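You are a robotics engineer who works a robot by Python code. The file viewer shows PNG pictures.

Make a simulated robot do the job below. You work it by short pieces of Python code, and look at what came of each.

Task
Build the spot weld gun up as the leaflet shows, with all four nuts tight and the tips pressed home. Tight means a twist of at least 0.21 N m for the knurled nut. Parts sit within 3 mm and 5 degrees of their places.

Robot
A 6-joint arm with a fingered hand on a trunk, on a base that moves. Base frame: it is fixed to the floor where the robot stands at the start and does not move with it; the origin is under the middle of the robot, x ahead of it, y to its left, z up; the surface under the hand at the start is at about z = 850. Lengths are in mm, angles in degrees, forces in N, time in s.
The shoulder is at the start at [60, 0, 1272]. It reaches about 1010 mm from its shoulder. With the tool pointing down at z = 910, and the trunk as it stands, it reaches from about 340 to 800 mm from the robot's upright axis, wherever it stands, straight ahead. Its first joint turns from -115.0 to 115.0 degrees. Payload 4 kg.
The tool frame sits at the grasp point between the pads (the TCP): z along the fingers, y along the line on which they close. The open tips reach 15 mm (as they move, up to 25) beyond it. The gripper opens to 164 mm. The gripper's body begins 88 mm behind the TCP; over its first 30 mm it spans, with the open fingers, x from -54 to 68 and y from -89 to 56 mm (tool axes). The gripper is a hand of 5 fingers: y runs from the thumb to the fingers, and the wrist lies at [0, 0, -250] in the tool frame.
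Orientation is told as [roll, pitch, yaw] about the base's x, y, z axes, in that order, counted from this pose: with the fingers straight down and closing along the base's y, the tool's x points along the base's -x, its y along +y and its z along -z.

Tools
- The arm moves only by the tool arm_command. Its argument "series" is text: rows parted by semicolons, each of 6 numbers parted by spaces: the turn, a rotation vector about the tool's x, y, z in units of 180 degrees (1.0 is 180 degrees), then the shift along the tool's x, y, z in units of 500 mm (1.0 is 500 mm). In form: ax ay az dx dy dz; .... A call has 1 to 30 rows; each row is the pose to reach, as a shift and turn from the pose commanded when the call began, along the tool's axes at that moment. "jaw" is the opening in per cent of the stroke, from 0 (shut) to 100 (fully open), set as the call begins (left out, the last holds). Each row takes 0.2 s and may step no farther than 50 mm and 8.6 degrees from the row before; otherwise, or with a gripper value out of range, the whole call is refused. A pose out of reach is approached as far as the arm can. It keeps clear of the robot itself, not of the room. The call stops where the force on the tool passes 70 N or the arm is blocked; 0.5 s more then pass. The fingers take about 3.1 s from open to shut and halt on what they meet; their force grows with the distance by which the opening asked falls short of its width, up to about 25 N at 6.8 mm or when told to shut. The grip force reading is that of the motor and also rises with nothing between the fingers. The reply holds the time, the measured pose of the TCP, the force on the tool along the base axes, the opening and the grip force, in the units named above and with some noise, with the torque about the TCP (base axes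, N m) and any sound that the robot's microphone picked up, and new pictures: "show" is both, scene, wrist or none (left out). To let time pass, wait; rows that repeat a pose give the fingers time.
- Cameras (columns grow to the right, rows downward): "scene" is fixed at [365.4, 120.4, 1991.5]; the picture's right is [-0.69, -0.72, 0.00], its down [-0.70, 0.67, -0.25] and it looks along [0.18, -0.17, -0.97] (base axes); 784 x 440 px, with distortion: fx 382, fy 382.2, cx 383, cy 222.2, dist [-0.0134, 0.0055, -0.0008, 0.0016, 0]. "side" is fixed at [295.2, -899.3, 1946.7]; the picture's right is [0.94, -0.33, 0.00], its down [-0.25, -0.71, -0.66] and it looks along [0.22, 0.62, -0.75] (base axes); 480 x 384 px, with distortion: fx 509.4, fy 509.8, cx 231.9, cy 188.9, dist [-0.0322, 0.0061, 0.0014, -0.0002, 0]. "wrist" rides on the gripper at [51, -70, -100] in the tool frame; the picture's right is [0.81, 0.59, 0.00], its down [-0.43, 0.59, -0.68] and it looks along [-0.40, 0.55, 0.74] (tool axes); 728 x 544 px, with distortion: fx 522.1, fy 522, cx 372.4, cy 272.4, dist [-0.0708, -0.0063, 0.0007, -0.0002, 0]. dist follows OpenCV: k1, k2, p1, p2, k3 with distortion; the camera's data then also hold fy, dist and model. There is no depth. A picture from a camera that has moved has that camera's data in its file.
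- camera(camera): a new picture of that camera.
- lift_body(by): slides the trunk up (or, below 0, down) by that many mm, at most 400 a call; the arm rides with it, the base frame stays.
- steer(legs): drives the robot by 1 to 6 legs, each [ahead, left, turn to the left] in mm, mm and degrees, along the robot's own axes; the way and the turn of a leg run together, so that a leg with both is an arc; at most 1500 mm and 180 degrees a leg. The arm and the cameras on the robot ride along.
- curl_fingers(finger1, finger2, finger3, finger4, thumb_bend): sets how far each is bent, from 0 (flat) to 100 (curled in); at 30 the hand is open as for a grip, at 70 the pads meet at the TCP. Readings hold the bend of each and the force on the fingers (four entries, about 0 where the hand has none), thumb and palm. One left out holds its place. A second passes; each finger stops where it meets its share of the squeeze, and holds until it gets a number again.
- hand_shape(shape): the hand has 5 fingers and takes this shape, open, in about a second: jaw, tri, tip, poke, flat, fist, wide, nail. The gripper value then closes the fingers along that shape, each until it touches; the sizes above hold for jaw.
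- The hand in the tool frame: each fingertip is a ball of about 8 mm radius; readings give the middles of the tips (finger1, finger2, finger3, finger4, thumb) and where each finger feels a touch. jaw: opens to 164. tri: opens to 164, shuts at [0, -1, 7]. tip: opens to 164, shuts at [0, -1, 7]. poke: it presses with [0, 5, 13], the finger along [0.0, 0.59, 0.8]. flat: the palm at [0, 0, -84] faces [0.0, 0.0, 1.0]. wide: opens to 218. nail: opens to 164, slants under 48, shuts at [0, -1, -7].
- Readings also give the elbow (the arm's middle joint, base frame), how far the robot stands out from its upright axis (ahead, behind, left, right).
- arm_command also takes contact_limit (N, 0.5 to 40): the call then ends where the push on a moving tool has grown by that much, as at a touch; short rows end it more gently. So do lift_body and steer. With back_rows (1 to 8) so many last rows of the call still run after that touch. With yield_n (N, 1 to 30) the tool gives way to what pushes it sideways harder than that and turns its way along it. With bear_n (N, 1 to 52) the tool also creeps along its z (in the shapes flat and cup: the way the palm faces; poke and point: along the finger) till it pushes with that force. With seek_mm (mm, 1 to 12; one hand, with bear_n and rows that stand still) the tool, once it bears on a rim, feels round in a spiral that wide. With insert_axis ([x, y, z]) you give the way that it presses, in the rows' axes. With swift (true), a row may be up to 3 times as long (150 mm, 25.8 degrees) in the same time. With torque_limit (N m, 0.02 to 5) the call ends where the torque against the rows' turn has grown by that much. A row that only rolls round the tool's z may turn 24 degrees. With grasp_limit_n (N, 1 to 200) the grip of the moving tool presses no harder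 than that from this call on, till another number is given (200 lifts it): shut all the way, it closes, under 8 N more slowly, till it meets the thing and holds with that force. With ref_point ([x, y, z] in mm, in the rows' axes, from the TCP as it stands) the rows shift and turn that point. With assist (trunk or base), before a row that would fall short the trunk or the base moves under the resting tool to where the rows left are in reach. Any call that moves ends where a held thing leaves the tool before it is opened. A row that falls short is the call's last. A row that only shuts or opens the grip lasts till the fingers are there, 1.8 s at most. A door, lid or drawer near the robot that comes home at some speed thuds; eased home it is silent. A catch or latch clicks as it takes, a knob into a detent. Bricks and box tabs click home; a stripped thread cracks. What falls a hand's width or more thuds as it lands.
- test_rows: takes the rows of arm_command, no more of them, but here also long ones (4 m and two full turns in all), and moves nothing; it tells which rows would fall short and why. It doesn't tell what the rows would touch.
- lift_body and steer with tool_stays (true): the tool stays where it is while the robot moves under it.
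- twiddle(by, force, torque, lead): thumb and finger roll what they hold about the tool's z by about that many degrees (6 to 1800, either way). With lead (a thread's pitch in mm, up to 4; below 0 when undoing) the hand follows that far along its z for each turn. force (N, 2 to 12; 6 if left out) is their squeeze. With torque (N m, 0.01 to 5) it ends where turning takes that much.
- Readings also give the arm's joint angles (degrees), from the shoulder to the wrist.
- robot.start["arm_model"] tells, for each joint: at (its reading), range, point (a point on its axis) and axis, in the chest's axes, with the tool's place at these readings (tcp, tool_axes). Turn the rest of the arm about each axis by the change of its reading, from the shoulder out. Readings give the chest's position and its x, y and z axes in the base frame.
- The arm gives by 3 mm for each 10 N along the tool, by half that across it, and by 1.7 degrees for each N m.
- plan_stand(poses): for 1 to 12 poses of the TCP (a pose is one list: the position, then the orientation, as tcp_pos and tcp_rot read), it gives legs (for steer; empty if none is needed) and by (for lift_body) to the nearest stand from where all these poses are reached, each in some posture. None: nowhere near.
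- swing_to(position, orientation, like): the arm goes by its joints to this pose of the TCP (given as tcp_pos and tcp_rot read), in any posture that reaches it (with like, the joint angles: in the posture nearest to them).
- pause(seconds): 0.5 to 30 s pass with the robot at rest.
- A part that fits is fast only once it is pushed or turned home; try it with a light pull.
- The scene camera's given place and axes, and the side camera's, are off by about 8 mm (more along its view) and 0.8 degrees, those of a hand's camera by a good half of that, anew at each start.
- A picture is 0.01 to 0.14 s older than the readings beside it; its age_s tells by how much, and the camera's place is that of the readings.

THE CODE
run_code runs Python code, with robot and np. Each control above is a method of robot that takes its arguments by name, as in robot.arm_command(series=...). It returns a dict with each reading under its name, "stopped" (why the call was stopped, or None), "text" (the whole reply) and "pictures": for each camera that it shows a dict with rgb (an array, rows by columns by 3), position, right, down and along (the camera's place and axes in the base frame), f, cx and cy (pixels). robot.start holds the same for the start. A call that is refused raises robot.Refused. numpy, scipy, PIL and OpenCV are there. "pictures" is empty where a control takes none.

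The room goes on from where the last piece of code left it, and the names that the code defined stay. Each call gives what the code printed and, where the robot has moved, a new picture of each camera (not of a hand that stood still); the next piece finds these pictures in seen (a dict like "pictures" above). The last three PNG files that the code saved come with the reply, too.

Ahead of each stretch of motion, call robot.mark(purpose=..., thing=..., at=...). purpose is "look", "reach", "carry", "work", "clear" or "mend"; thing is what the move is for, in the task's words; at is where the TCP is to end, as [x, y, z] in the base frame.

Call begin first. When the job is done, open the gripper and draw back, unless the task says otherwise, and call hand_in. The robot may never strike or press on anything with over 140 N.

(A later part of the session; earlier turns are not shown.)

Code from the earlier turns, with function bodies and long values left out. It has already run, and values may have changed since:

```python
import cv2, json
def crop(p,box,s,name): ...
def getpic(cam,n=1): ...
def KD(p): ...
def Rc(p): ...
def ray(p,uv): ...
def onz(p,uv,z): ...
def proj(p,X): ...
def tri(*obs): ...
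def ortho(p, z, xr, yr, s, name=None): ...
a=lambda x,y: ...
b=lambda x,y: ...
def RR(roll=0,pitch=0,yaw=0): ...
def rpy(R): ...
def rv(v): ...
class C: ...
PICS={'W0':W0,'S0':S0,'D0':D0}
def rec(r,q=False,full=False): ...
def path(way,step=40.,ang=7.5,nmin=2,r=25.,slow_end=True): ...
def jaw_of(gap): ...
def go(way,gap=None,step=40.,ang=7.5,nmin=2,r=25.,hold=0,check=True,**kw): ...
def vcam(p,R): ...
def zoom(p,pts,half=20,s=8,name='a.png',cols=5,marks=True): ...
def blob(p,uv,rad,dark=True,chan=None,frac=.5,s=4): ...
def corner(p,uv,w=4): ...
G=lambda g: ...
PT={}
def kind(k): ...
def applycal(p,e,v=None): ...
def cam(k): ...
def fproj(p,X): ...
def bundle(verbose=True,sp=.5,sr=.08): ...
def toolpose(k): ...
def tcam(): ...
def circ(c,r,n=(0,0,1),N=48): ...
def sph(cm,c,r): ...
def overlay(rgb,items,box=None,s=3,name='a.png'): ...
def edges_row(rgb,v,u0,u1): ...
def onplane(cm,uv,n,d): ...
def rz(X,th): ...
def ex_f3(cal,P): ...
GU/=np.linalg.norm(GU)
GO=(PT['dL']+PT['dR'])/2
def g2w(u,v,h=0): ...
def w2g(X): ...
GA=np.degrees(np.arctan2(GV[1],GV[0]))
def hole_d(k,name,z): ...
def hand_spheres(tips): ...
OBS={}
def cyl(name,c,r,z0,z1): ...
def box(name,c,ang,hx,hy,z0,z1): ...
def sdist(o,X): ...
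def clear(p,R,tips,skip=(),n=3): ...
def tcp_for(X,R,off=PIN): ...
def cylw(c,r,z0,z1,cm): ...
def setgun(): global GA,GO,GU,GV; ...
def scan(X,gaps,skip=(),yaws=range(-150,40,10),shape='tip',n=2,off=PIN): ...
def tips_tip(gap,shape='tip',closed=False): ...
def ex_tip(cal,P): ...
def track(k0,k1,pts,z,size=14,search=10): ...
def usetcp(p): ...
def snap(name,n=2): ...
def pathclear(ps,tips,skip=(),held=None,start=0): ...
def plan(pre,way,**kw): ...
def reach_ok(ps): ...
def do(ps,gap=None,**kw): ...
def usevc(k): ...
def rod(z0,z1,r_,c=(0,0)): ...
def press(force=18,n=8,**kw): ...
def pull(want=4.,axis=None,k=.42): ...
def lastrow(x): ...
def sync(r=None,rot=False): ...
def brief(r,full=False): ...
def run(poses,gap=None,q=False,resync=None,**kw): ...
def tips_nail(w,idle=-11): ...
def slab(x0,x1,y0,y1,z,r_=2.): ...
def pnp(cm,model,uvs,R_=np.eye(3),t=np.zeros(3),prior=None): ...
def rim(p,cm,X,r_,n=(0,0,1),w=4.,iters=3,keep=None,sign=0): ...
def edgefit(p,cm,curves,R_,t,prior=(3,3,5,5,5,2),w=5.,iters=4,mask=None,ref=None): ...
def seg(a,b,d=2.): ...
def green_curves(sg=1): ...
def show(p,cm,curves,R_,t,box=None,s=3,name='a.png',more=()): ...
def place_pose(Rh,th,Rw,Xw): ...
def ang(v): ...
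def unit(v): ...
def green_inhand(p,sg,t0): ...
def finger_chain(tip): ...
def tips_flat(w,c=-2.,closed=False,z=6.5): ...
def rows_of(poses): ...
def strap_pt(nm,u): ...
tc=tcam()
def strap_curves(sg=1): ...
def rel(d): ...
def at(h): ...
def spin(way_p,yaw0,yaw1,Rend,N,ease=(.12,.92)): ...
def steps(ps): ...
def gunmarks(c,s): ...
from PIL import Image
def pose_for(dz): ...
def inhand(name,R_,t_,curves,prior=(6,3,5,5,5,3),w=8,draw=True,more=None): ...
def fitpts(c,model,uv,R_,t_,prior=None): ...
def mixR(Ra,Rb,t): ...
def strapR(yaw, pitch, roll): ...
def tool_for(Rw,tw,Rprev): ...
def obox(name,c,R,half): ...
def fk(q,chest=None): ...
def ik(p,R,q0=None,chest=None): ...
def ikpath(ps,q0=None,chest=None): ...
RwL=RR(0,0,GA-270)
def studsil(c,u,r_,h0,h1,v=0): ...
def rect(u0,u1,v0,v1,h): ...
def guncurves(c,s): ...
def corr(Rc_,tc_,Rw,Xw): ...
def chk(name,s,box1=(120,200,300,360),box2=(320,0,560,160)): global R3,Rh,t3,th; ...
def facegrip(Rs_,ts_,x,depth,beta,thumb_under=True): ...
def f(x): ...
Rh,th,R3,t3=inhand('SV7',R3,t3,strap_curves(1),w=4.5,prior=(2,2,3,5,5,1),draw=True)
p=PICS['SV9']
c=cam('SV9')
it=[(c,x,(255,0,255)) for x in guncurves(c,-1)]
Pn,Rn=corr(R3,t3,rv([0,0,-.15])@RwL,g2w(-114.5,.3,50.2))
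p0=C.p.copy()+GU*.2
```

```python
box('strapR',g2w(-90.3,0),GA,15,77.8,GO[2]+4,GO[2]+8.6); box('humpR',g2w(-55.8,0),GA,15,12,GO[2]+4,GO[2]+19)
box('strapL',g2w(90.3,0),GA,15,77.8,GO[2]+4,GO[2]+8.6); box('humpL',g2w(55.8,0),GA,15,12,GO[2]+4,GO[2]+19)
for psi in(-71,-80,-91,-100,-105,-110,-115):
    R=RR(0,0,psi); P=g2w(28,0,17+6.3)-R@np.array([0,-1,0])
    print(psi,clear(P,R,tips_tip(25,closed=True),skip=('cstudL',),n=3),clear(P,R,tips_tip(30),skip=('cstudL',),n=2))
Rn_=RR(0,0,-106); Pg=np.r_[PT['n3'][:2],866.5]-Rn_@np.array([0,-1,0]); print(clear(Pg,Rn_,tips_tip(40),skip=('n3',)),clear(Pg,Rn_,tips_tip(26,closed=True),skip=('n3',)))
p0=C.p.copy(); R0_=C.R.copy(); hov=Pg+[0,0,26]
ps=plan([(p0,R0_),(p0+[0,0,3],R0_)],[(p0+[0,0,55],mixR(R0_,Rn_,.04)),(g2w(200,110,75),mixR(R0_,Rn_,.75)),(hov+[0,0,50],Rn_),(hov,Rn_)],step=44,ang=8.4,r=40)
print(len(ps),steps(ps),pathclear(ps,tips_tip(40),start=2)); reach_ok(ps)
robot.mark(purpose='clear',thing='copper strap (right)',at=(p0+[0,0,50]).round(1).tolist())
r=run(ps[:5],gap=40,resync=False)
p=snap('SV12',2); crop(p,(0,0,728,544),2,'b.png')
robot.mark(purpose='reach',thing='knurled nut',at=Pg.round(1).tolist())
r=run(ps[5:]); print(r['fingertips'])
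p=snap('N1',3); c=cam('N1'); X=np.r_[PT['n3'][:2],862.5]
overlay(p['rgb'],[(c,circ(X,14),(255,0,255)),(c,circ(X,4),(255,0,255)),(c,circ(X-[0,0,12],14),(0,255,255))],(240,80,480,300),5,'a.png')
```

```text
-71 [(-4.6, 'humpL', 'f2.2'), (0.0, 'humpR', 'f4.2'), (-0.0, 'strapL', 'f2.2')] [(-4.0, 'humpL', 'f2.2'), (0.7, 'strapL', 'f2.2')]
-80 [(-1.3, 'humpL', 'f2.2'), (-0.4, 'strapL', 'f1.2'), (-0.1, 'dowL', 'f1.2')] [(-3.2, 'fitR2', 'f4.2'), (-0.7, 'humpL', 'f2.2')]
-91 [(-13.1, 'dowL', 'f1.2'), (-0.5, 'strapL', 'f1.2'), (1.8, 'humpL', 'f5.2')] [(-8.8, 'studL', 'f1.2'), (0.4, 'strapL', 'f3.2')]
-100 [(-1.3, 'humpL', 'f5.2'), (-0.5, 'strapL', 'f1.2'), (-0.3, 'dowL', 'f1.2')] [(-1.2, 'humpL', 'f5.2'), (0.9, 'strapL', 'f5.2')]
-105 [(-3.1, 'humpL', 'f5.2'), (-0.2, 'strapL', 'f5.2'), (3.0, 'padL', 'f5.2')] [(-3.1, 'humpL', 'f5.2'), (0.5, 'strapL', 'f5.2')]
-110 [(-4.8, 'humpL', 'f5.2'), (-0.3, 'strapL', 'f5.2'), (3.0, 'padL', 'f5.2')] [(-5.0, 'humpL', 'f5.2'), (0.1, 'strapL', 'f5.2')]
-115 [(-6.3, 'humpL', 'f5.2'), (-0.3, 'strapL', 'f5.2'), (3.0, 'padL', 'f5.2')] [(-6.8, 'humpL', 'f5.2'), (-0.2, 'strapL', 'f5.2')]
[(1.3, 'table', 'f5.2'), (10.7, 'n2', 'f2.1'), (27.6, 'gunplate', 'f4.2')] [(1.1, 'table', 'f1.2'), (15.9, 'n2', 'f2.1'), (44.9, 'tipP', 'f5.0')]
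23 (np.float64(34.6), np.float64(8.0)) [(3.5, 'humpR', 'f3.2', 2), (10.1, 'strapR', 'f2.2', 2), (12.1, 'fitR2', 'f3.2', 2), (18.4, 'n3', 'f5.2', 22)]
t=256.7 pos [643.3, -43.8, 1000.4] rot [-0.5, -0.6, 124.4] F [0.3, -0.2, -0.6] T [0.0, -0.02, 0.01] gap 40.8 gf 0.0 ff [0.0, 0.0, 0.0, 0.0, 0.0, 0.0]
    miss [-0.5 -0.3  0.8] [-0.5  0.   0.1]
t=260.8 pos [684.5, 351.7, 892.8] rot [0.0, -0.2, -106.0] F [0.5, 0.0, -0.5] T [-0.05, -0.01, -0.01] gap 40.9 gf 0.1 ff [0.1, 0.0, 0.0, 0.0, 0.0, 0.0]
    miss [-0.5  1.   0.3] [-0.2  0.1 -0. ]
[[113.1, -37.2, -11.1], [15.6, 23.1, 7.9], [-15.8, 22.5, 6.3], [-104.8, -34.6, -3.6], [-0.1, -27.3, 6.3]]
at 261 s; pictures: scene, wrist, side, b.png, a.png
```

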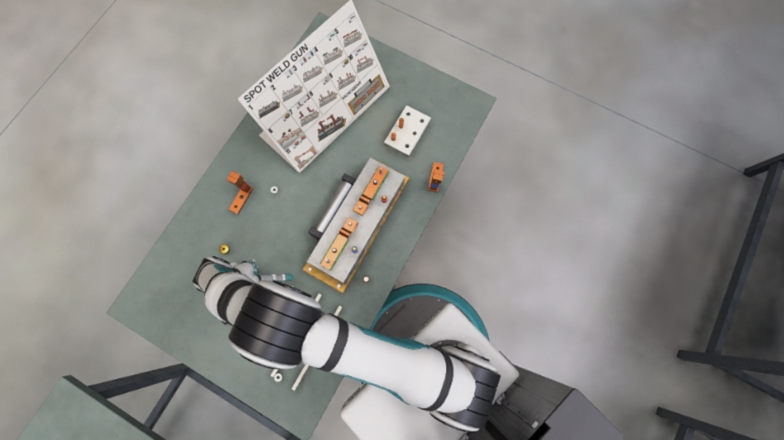

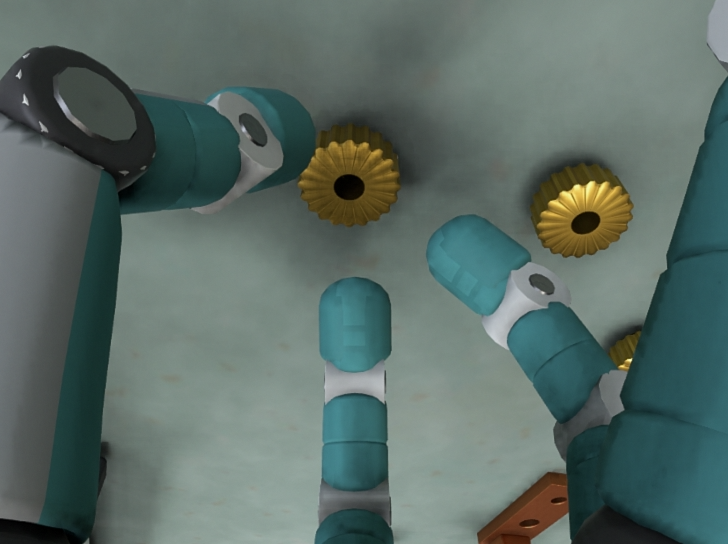

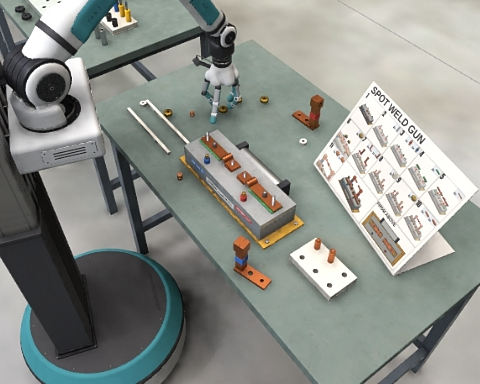

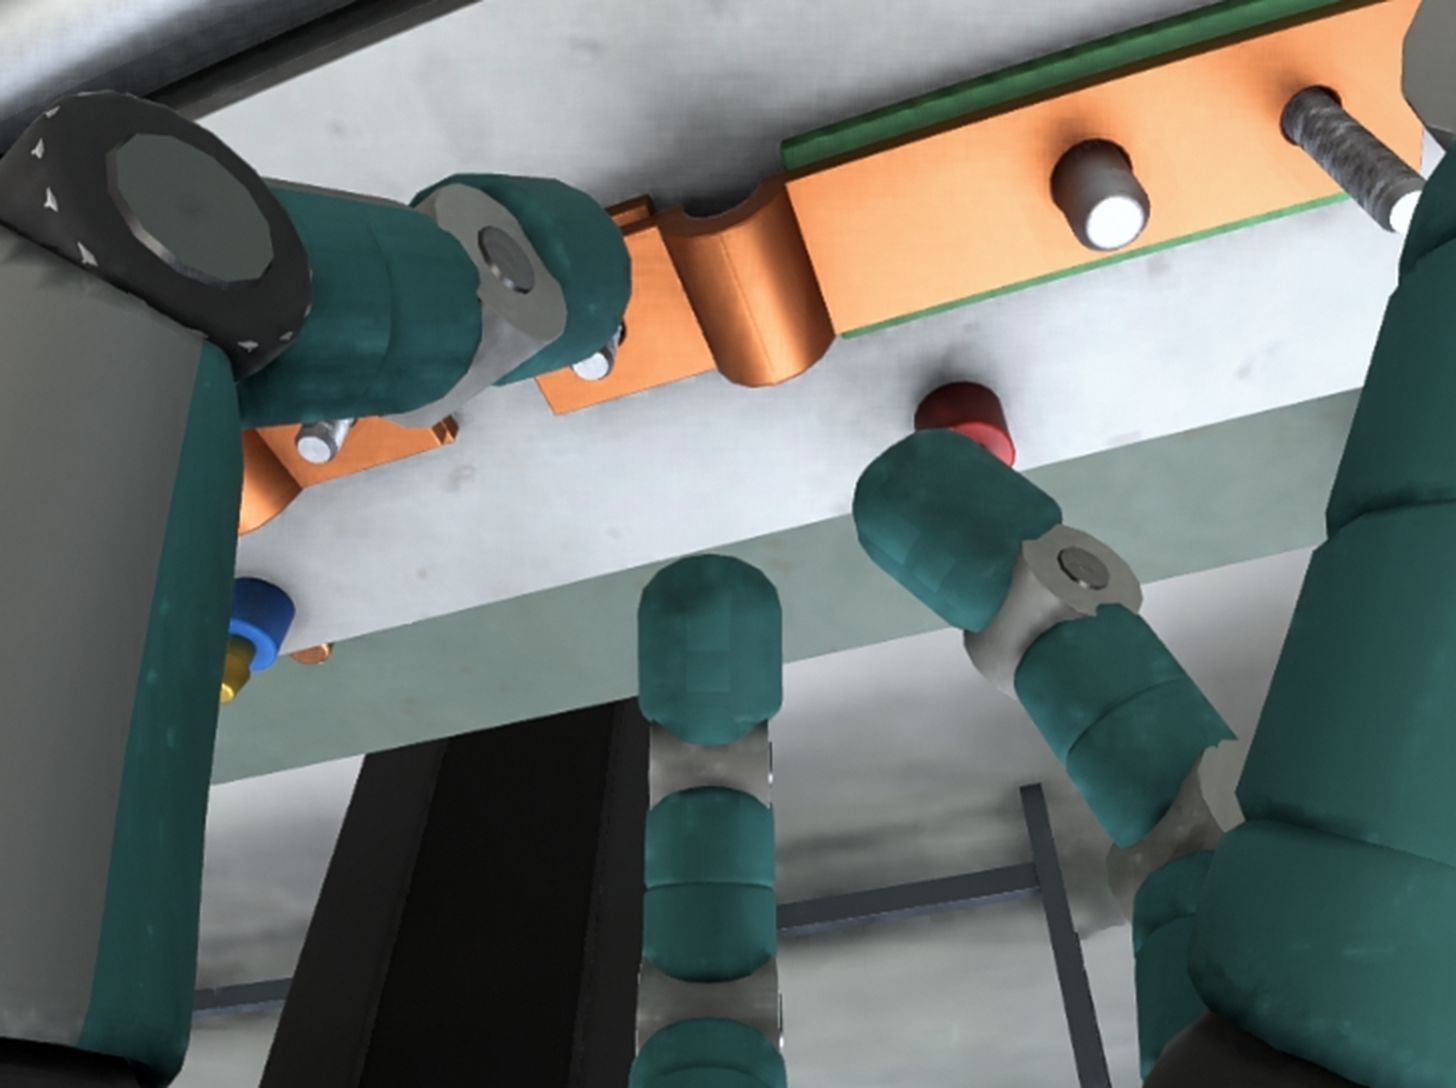

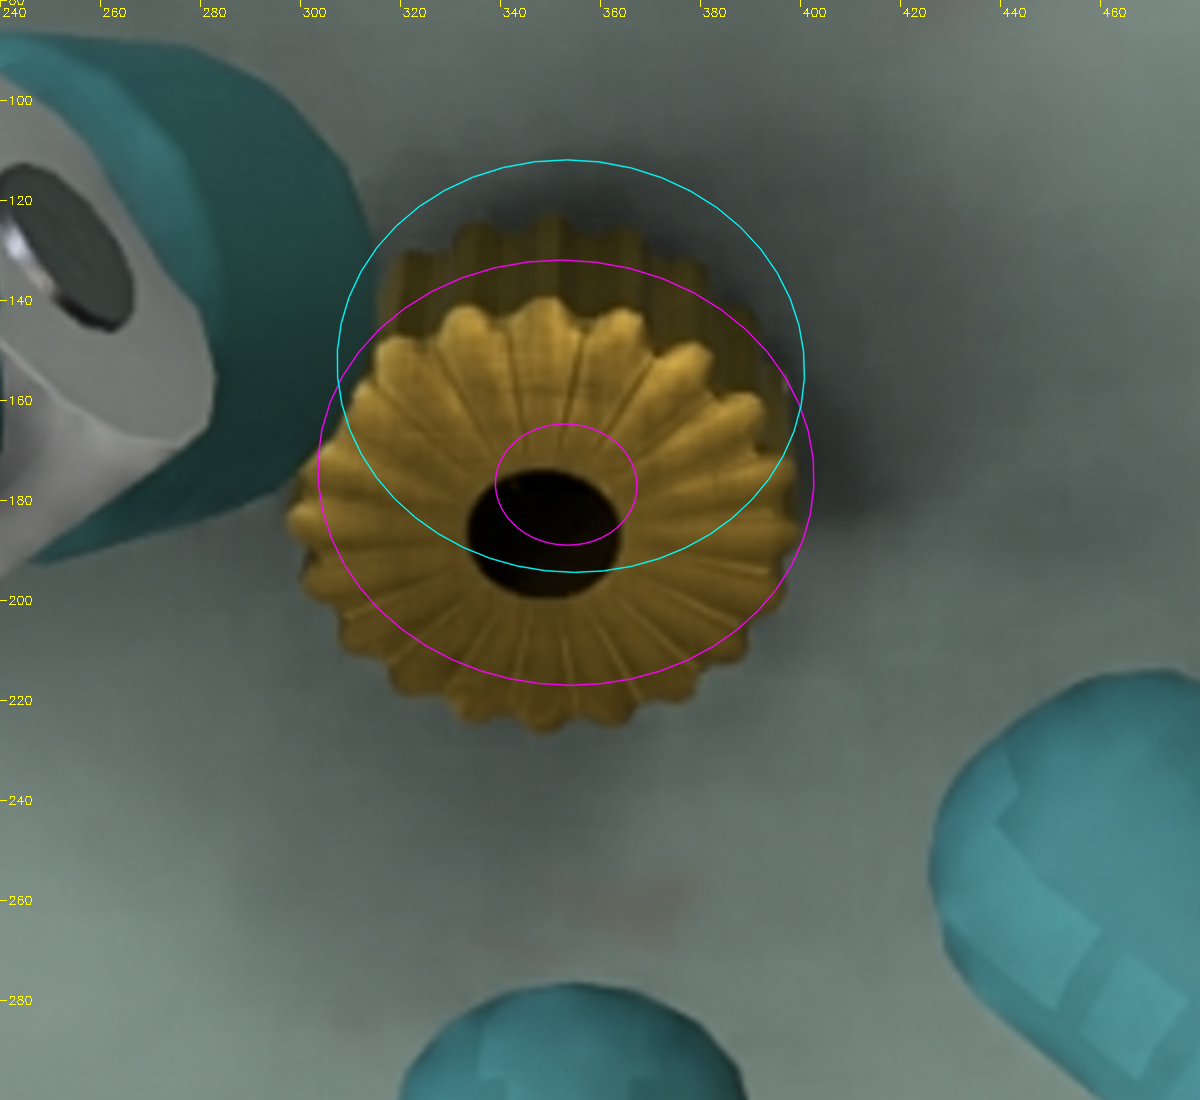

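```python
B=onz(c,(350.3,123),850.3)
for z in(858,859,860,861,862,863):
    pts=[onz(c,uv,z) for uv in((349,139.5),(349,226.5),(297.5,184),(399.5,185.5),(348.8,186.6))]
    print(z,(pts[0]-B).round(1),np.linalg.norm(pts[0]-pts[1]).round(1),np.linalg.norm(pts[2]-pts[3]).round(1),pts[4].round(1),((pts[0]+pts[1])/2).round(1))
# thread pitch
pp=PICS['SV1']; cc=cam('SV1'); 
top=onz(cc,(283,297),GO[2]+43.5); hs=np.arange(14,42,.05); uv=fproj(cc,np.array([top+[0,0,h-43.5] for h in hs]))
g=cv2.remap(pp['rgb'].mean(2).astype('f4'),uv[:,0].astype('f4')[None]+np.arange(-4,5,dtype='f4')[:,None],np.repeat(uv[:,1].astype('f4')[None],9,0),cv2.INTER_CUBIC).mean(0)
g=g-cv2.GaussianBlur(g[None],(0,0),30)[0]; F=np.abs(np.fft.rfft(g*np.hanning(len(g)),8192)); fr=np.fft.rfftfreq(8192,.05); i=F[20:].argmax()+20; print('pitch',1/fr[i])
crop(pp,(255,205,310,310),9,'a.png')
```

```text
858 [ 0.6 -1.   7.7] 30.4 30.2 [686.6 345.2 858. ] [686.5 345.4 858. ]
859 [ 0.3 -0.5  8.7] 30.2 30.0 [686.2 345.7 859. ] [686.1 346.  859. ]
860 [-0.  -0.1  9.7] 30.0 29.7 [685.9 346.3 860. ] [685.8 346.5 860. ]
861 [-0.3  0.4 10.7] 29.7 29.5 [685.5 346.8 861. ] [685.4 347.1 861. ]
862 [-0.6  0.8 11.7] 29.5 29.3 [685.2 347.4 862. ] [685.  347.6 862. ]
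863 [-0.9  1.3 12.7] 29.3 29.0 [684.8 347.9 863. ] [684.7 348.2 863. ]
pitch 1.2880503144654087
at 261 s; pictures: a.png
```

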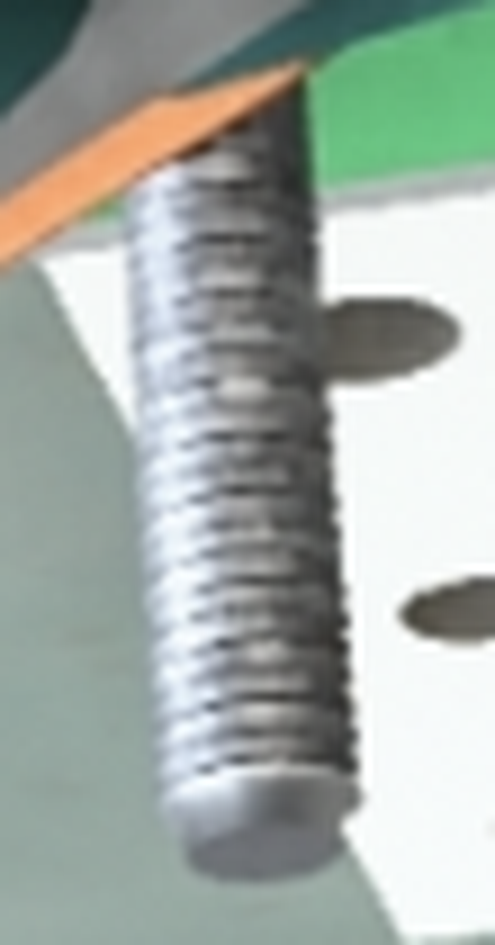

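```python
r=C.last; Rt=RR(*r['tcp_rot']); pt=np.array(r['tcp_pos'])
Xn=np.array([685.85,346.4,860.3]); g=Rt.T@(Xn-pt); print(g)
Rn=rv([0,0,3])@C.R; Pn=C.p+C.R@g-Rn@np.array([-.3,-1.0,5.0]); ax=Rn[:,2]
ps=[(Pn-ax*d,Rn) for d in(19,12.5,7,3,.8,-.5,-1.5)]
r=run(ps,contact_limit=3,resync=False); print(r['fingertips'])
def nutfit(name,guess,draw=True,n=2):
    p=snap(name,n); c=cam(name); r=C.last; Rt=RR(*r['tcp_rot']); pt=np.array(r['tcp_pos'])
    u0=fproj(tc,np.array(guess,float))[0]; g=p['rgb'].astype('f4').mean(2)
    sub=cv2.GaussianBlur(g,(0,0),5)[int(u0[1])-18:int(u0[1])+18,int(u0[0])-18:int(u0[0])+18]; j,i=np.unravel_index(sub.argmin(),sub.shape); u0=np.array([int(u0[0])-18+i,int(u0[1])-18+j],float)
    uv,axs=blob(p,u0,27); X=onplane(tc,uv,np.array([0,0,1.]),guess[2]); d=np.linalg.norm(X-np.array(tc['position']))
    print('hole',uv.round(1),np.round(axs,1),'dia',round(max(axs)*d/522,2),'tool',X.round(2))
    if draw: overlay(p['rgb'],[(tc,circ(X,15),(255,0,255)),(tc,circ(X,4.3),(255,0,255)),(tc,circ(X+[0,0,10],15),(0,255,255))],(240,120,480,340),5,'a.png')
    return X,uv
X,uv=nutfit('N2',[0,-1,5.])
```

```text
[-4.61  2.76 32.52]
t=263.1 pos [687.9, 344.7, 865.1] rot [0.1, -0.3, -103.2] F [-0.2, 0.3, 2.1] T [0.01, -0.04, 0.02] gap 40.1 gf 0.1 ff [0.0, 1.2, 0.6, 0.0, 0.0, 0.1]
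   STOPPED: stopped in row 7: the force on the tool changed by as much as was asked; the commanded pose now lies on the row's line, as far along as the tool got
    touch : [None, [17.7, 20.9, 15.5], [-15.2, 21.7, 15.7], None, None]
    miss [ 0.5 -1.   1.6] [-0.3 -0.  -0.2]
[[113.1, -37.2, -11.1], [15.6, 23.1, 7.9], [-15.4, 21.7, 7.1], [-104.8, -34.6, -3.6], [-0.1, -27.3, 6.3]]
hole [350.9 226.1] [29.5 36.5] dia 8.94 tool [ 0.45 -1.77  5.  ]
at 263 s; pictures: scene, wrist, side, a.png
```

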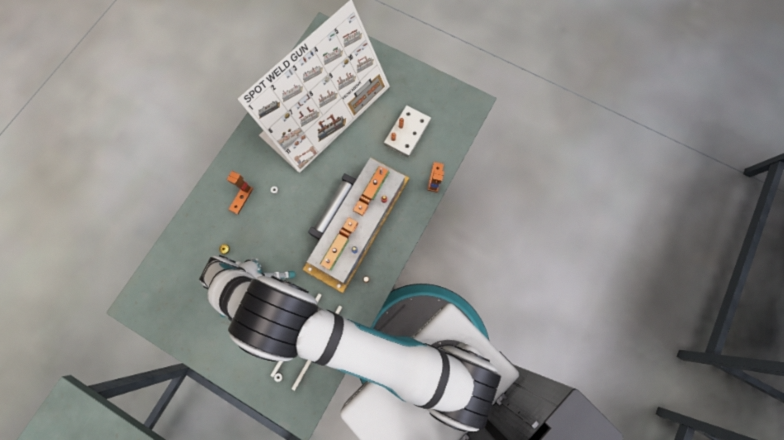

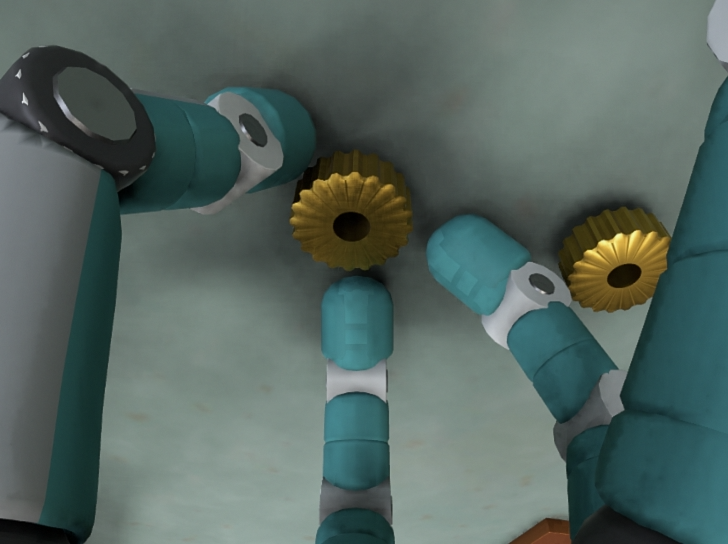

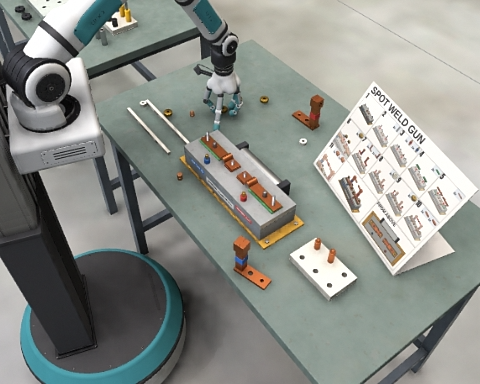

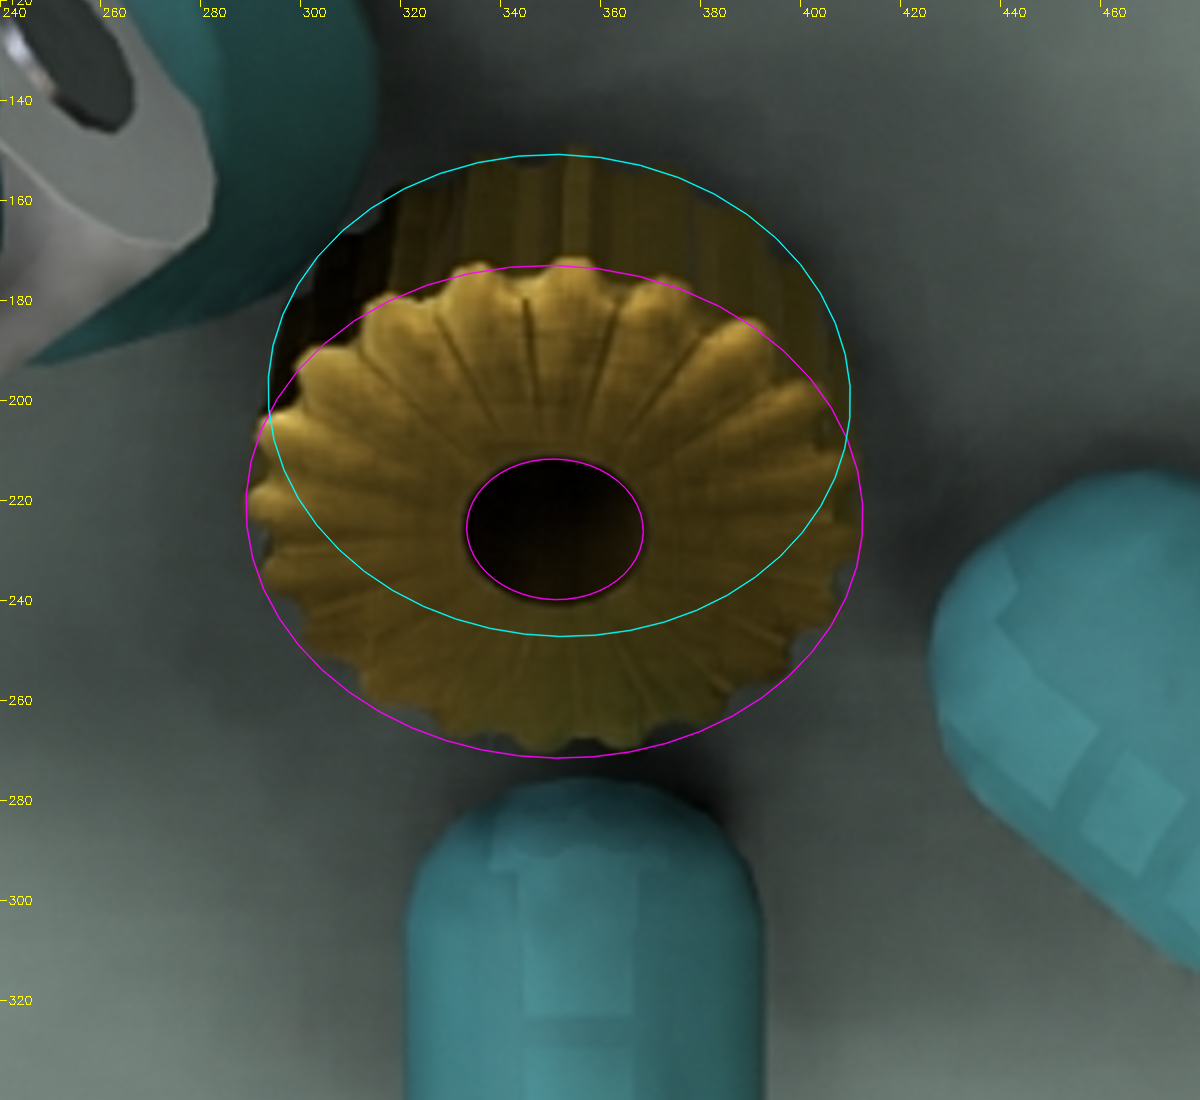

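```python
Xn=np.array(C.last['tcp_pos'])+RR(*C.last['tcp_rot'])@onplane(tc,uv,np.array([0,0,1.]),5.3); PT['n3']=Xn.copy(); print(Xn)
Pc=C.p+C.R@(onplane(tc,uv,np.array([0,0,1.]),5.3)*[1,1,0]-np.array([-.3,-1,0])); z0=C.p[2]
up=np.r_[Pc[:2],z0+17]
print(clear(up,C.R,tips_tip(110),n=2),clear(up,C.R,tips_tip(164),n=2))
r=run([((C.p+up)/2,C.R),(up,C.R)],resync=False)
rec(robot.hand_shape(shape='nail'))
r=run([(up,C.R)],gap=37,resync=False)
r=run([(up-[0,0,d],C.R) for d in(0,0,5,13,20,24)],resync=False); print(r['fingertips'])
X,uv=nutfit('N3',[0,-1,r['tcp_pos'][2]-860.3])
```

```text
[686.42 345.33 859.8 ]
[(4.6, 'n2', 'f2.2'), (16.9, 'table', 'f2.2')] [(2.9, 'tipP', 'f5.2'), (7.0, 'n2', 'f2.2')]
t=264.4 pos [686.4, 346.1, 881.7] rot [0.0, -0.3, -103.2] F [-0.4, 0.0, 0.4] T [-0.03, 0.0, 0.0] gap 39.6 gf 0.0 ff [0.1, 0.0, 0.0, 0.0, 0.1, 0.0]
    miss [-0.5 -0.3 -0.4] [-0.3  0.1 -0.2]
t=265.3 pos [686.4, 346.1, 881.8] rot [0.0, -0.3, -103.2] F [1.0, 0.0, -0.5] T [0.03, -0.04, 0.03] gap 154.8 gf 0.2 ff [0.0, 0.1, 0.1, 0.0, 0.1, 0.0]
t=268.5 pos [686.4, 346.1, 881.8] rot [0.0, -0.3, -103.2] F [0.3, 0.2, -0.8] T [-0.05, 0.0, -0.01] gap 36.5 gf 0.0 ff [0.0, 0.0, 0.0, 0.0, 0.0, 0.0]
    mean force : [-0.02, -0.09, 0.06]
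    miss [-0.5 -0.3 -0.3] [-0.3  0.1 -0.2]
t=270.0 pos [685.6, 345.9, 858.2] rot [0.0, -0.4, -103.2] F [0.1, -0.8, 0.7] T [0.03, 0.02, 0.03] gap 36.3 gf 0.1 ff [0.0, 0.0, 0.0, 0.0, 0.1, 0.0]
    miss [-1.3 -0.5  0.1] [-0.4  0.1 -0.2]
[[111.4, -35.2, -9.2], [15.3, 21.5, -6.7], [-14.4, 20.9, -8.3], [-111.1, -34.7, -8.8], [0.1, -26.3, -7.3]]
hole [357.  248.3] [29.5 38.6] dia 9.09 tool [ 1.04  0.07 -2.1 ]
at 270 s; pictures: scene, wrist, side, a.png
```

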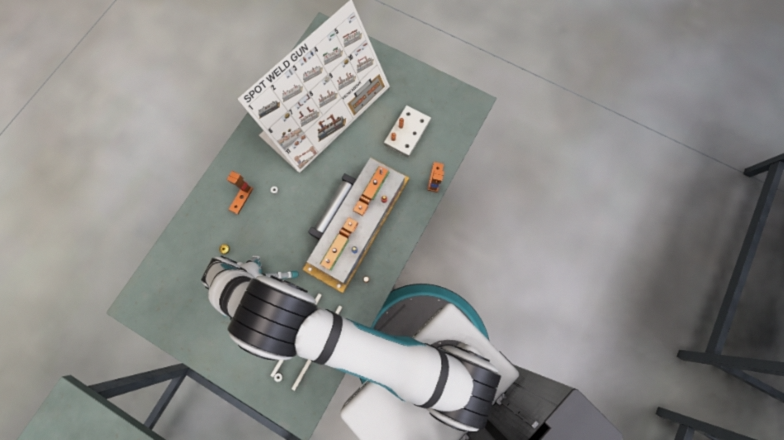

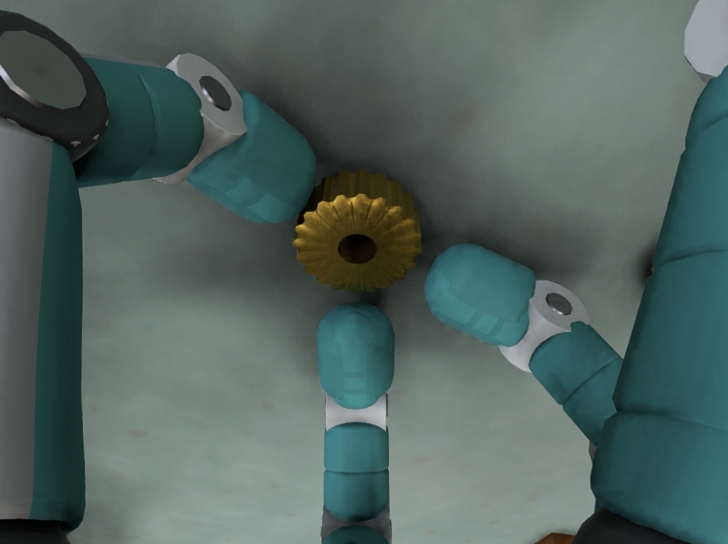

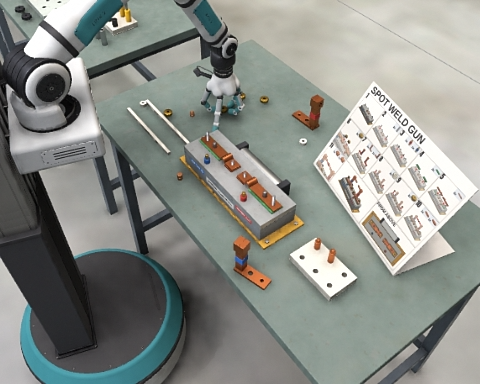

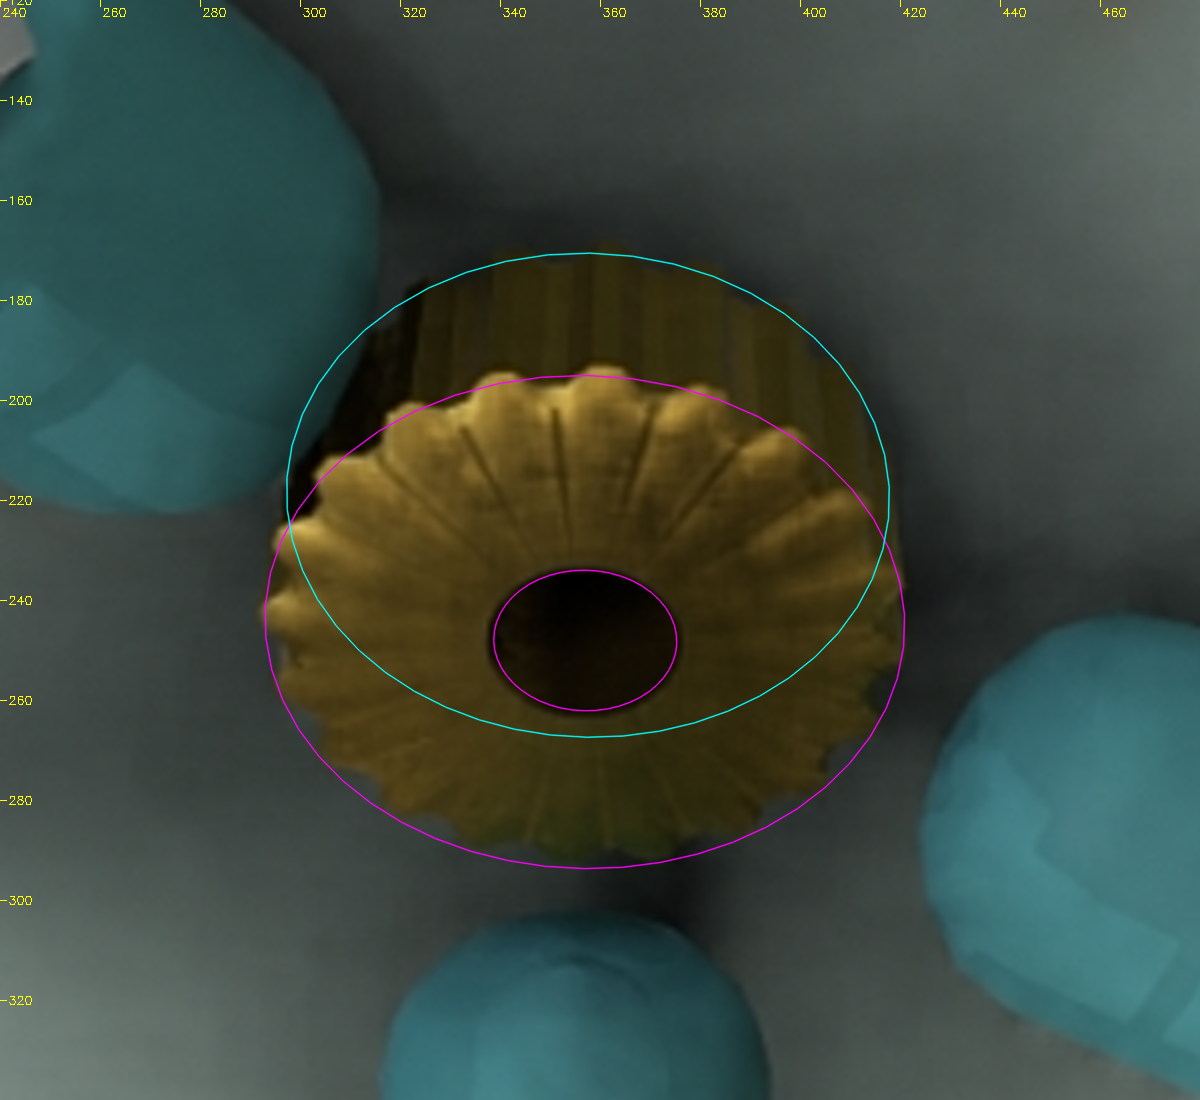

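```python
p0=rel([X[0]+.2,X[1]+.8,0])
r=run([(p0-[0,0,d],C.R) for d in(3,5.5,7.3,8.4,9.3)],contact_limit=3,resync=False)
r=run([(C.p-[0,0,.5],C.R)]*2,gap=0,grasp_limit_n=9,resync=False); print(r['fingertips'])
p0=C.p.copy()
r=run([(p0+[0,0,d],C.R) for d in(4,12,20)],resync=False); print(r['fingertips'])
X,uv=nutfit('N4',[0,-1,-9.5])
```

```text
t=271.2 pos [688.1, 347.3, 850.5] rot [0.1, -0.3, -103.2] F [-0.2, 1.6, 3.0] T [0.03, 0.02, 0.01] gap 36.5 gf 0.1 ff [0.0, 1.4, 0.0, 0.0, 1.3, 0.0]
    touch : [None, [14.7, 19.3, -0.5], None, None, [1.1, -26.0, 1.0]]
    miss [ 0.1 -0.1  1.7] [-0.3 -0.  -0.2]
t=272.1 pos [688.5, 347.3, 850.5] rot [0.1, -0.3, -103.2] F [0.8, 0.8, 3.2] T [0.02, -0.02, -0.02] gap 24.6 gf 7.8 ff [0.0, 1.8, 2.0, 0.0, 1.9, 0.1]
    touch : [None, [10.9, 14.3, -3.0], [-8.6, 11.9, -5.2], None, [1.0, -17.3, -5.1]]
    miss [ 0.5 -0.1  2.2] [-0.3 -0.  -0.2]
[[111.4, -35.2, -9.2], [12.5, 16.0, -7.0], [-10.5, 14.6, -6.8], [-111.1, -34.7, -8.8], [0.4, -21.3, -6.6]]
t=273.2 pos [689.0, 347.8, 869.0] rot [0.0, -0.3, -103.2] F [-0.5, -0.6, -0.4] T [0.01, -0.01, -0.01] gap 24.7 gf 9.1 ff [0.0, 4.5, 3.6, 0.0, 7.0, 0.0]
    touch : [None, [8.6, 11.6, -8.6], [-8.6, 11.4, -8.4], None, [0.7, -13.4, -8.1]]
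    miss [1.  0.4 0.7] [-0.3  0.1 -0.2]
[[95.0, -31.3, 1.6], [11.0, 16.4, -7.6], [-11.0, 15.0, -8.3], [-95.6, -31.0, 2.2], [-0.6, -20.0, -7.7]]
hole [358.1 284. ] [28.6 39.4] dia 9.07 tool [-1.39  3.9  -9.5 ]
at 273 s; pictures: scene, wrist, side, a.png
```

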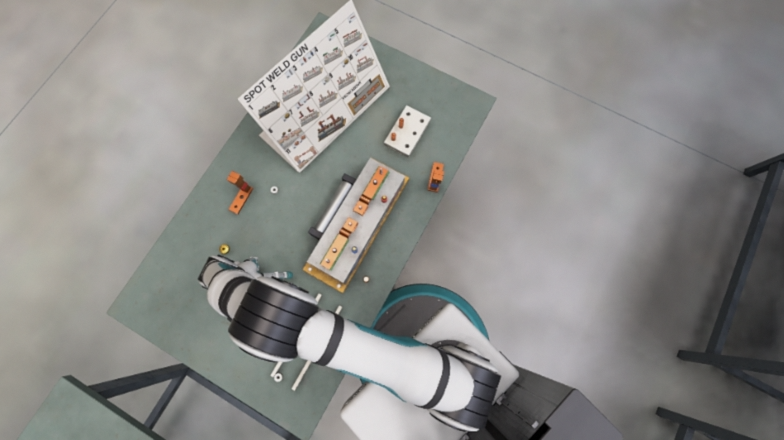

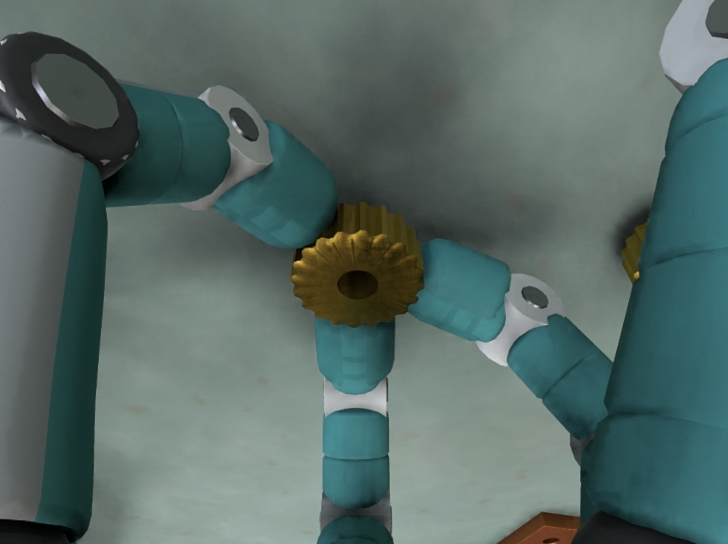

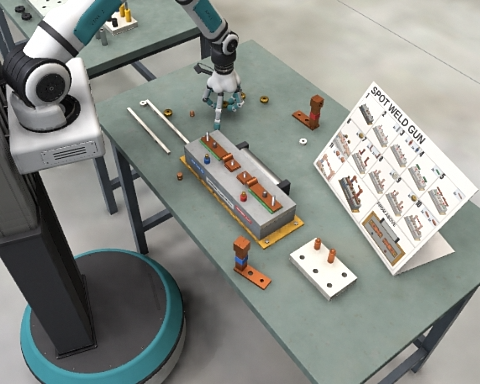

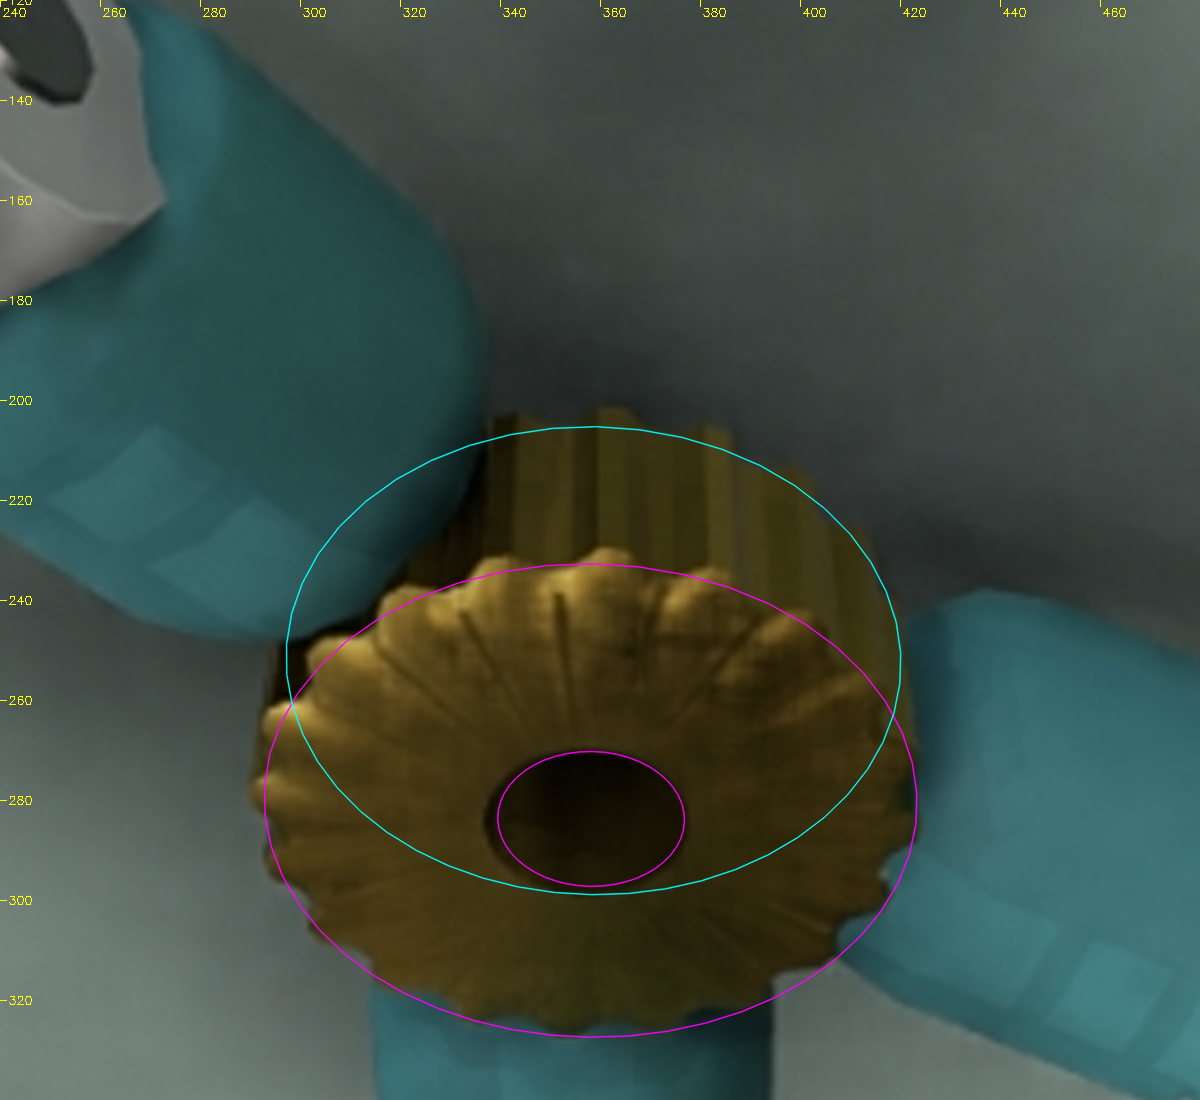

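```python
import inspect
print(C.p,rpy(C.R)); print({k:v for k,v in C.last.items() if k not in('pictures','text')})
print(OBS.keys() if isinstance(OBS,dict) else OBS)
```

```text
[688.04 347.45 868.31] [   0.    0. -103.]
{'stopped': None, 't': 273.2, 'tcp_pos': [689.0, 347.8, 869.0], 'tcp_rot': [0.0, -0.3, -103.2], 'ft_force': [-0.5, -0.6, -0.4], 'torque': [0.01, -0.01, -0.01], 'finger_gap': 24.7, 'gripper_force': 9.1, 'shape': 'nail', 'bend': [22.0, 71.0, 71.0, 21.0, 58.0], 'finger forces': [0.0, 4.5, 3.6, 0.0, 7.0, 0.0], 'fingertips': [[95.0, -31.3, 1.6], [11.0, 16.4, -7.6], [-11.0, 15.0, -8.3], [-95.6, -31.0, 2.2], [-0.6, -20.0, -7.7]], 'touch': [None, [8.6, 11.6, -8.6], [-8.6, 11.4, -8.4], None, [0.7, -13.4, -8.1]], 'joint angles': [-24.1, 54.6, 0.0, 93.7, -0.2, 31.8, 37.5], 'elbow': [464.8, 247.6, 1441.6], "joints allow a turn about the tool's z of": [130.0, -210.0], 'trunk travel left (down, up)': [-800.0, 190.0], 'robot x, y, heading': [121.2, 118.0, -0.1], 'stands out': [641.0, 346.0, 339.0, 308.0], 'chest position': [122.3, 121.8, 1271.3], 'chest axes': [[1.0, -0.0001, -0.0018], [0.0001, 1.0, -0.0018], [0.0018, 0.0018, 1.0]]}
dict_keys(['table', 'gun', 'gunplate', 'cylinder', 'studL', 'cstudL', 'studR', 'cstudR', 'tray', 'shS', 'shL', 'armB', 'leaflet', 'dowR', 'dowL', 'padL', 'padR', 'fitL', 'fitL2', 'shS2', 'shL2', 'fitR', 'fitR2', 'greenR', 'armRfoot', 'armR', 'n1', 'n2', 'n3', 'n4', 'wash', 'wash2', 'tipF', 'tipP', 'greenL', 'rail1', 'rail2', 'strapL', 'humpL', 'strapR', 'humpR'])
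at 273 s; pictures: none, as the robot has not moved
```

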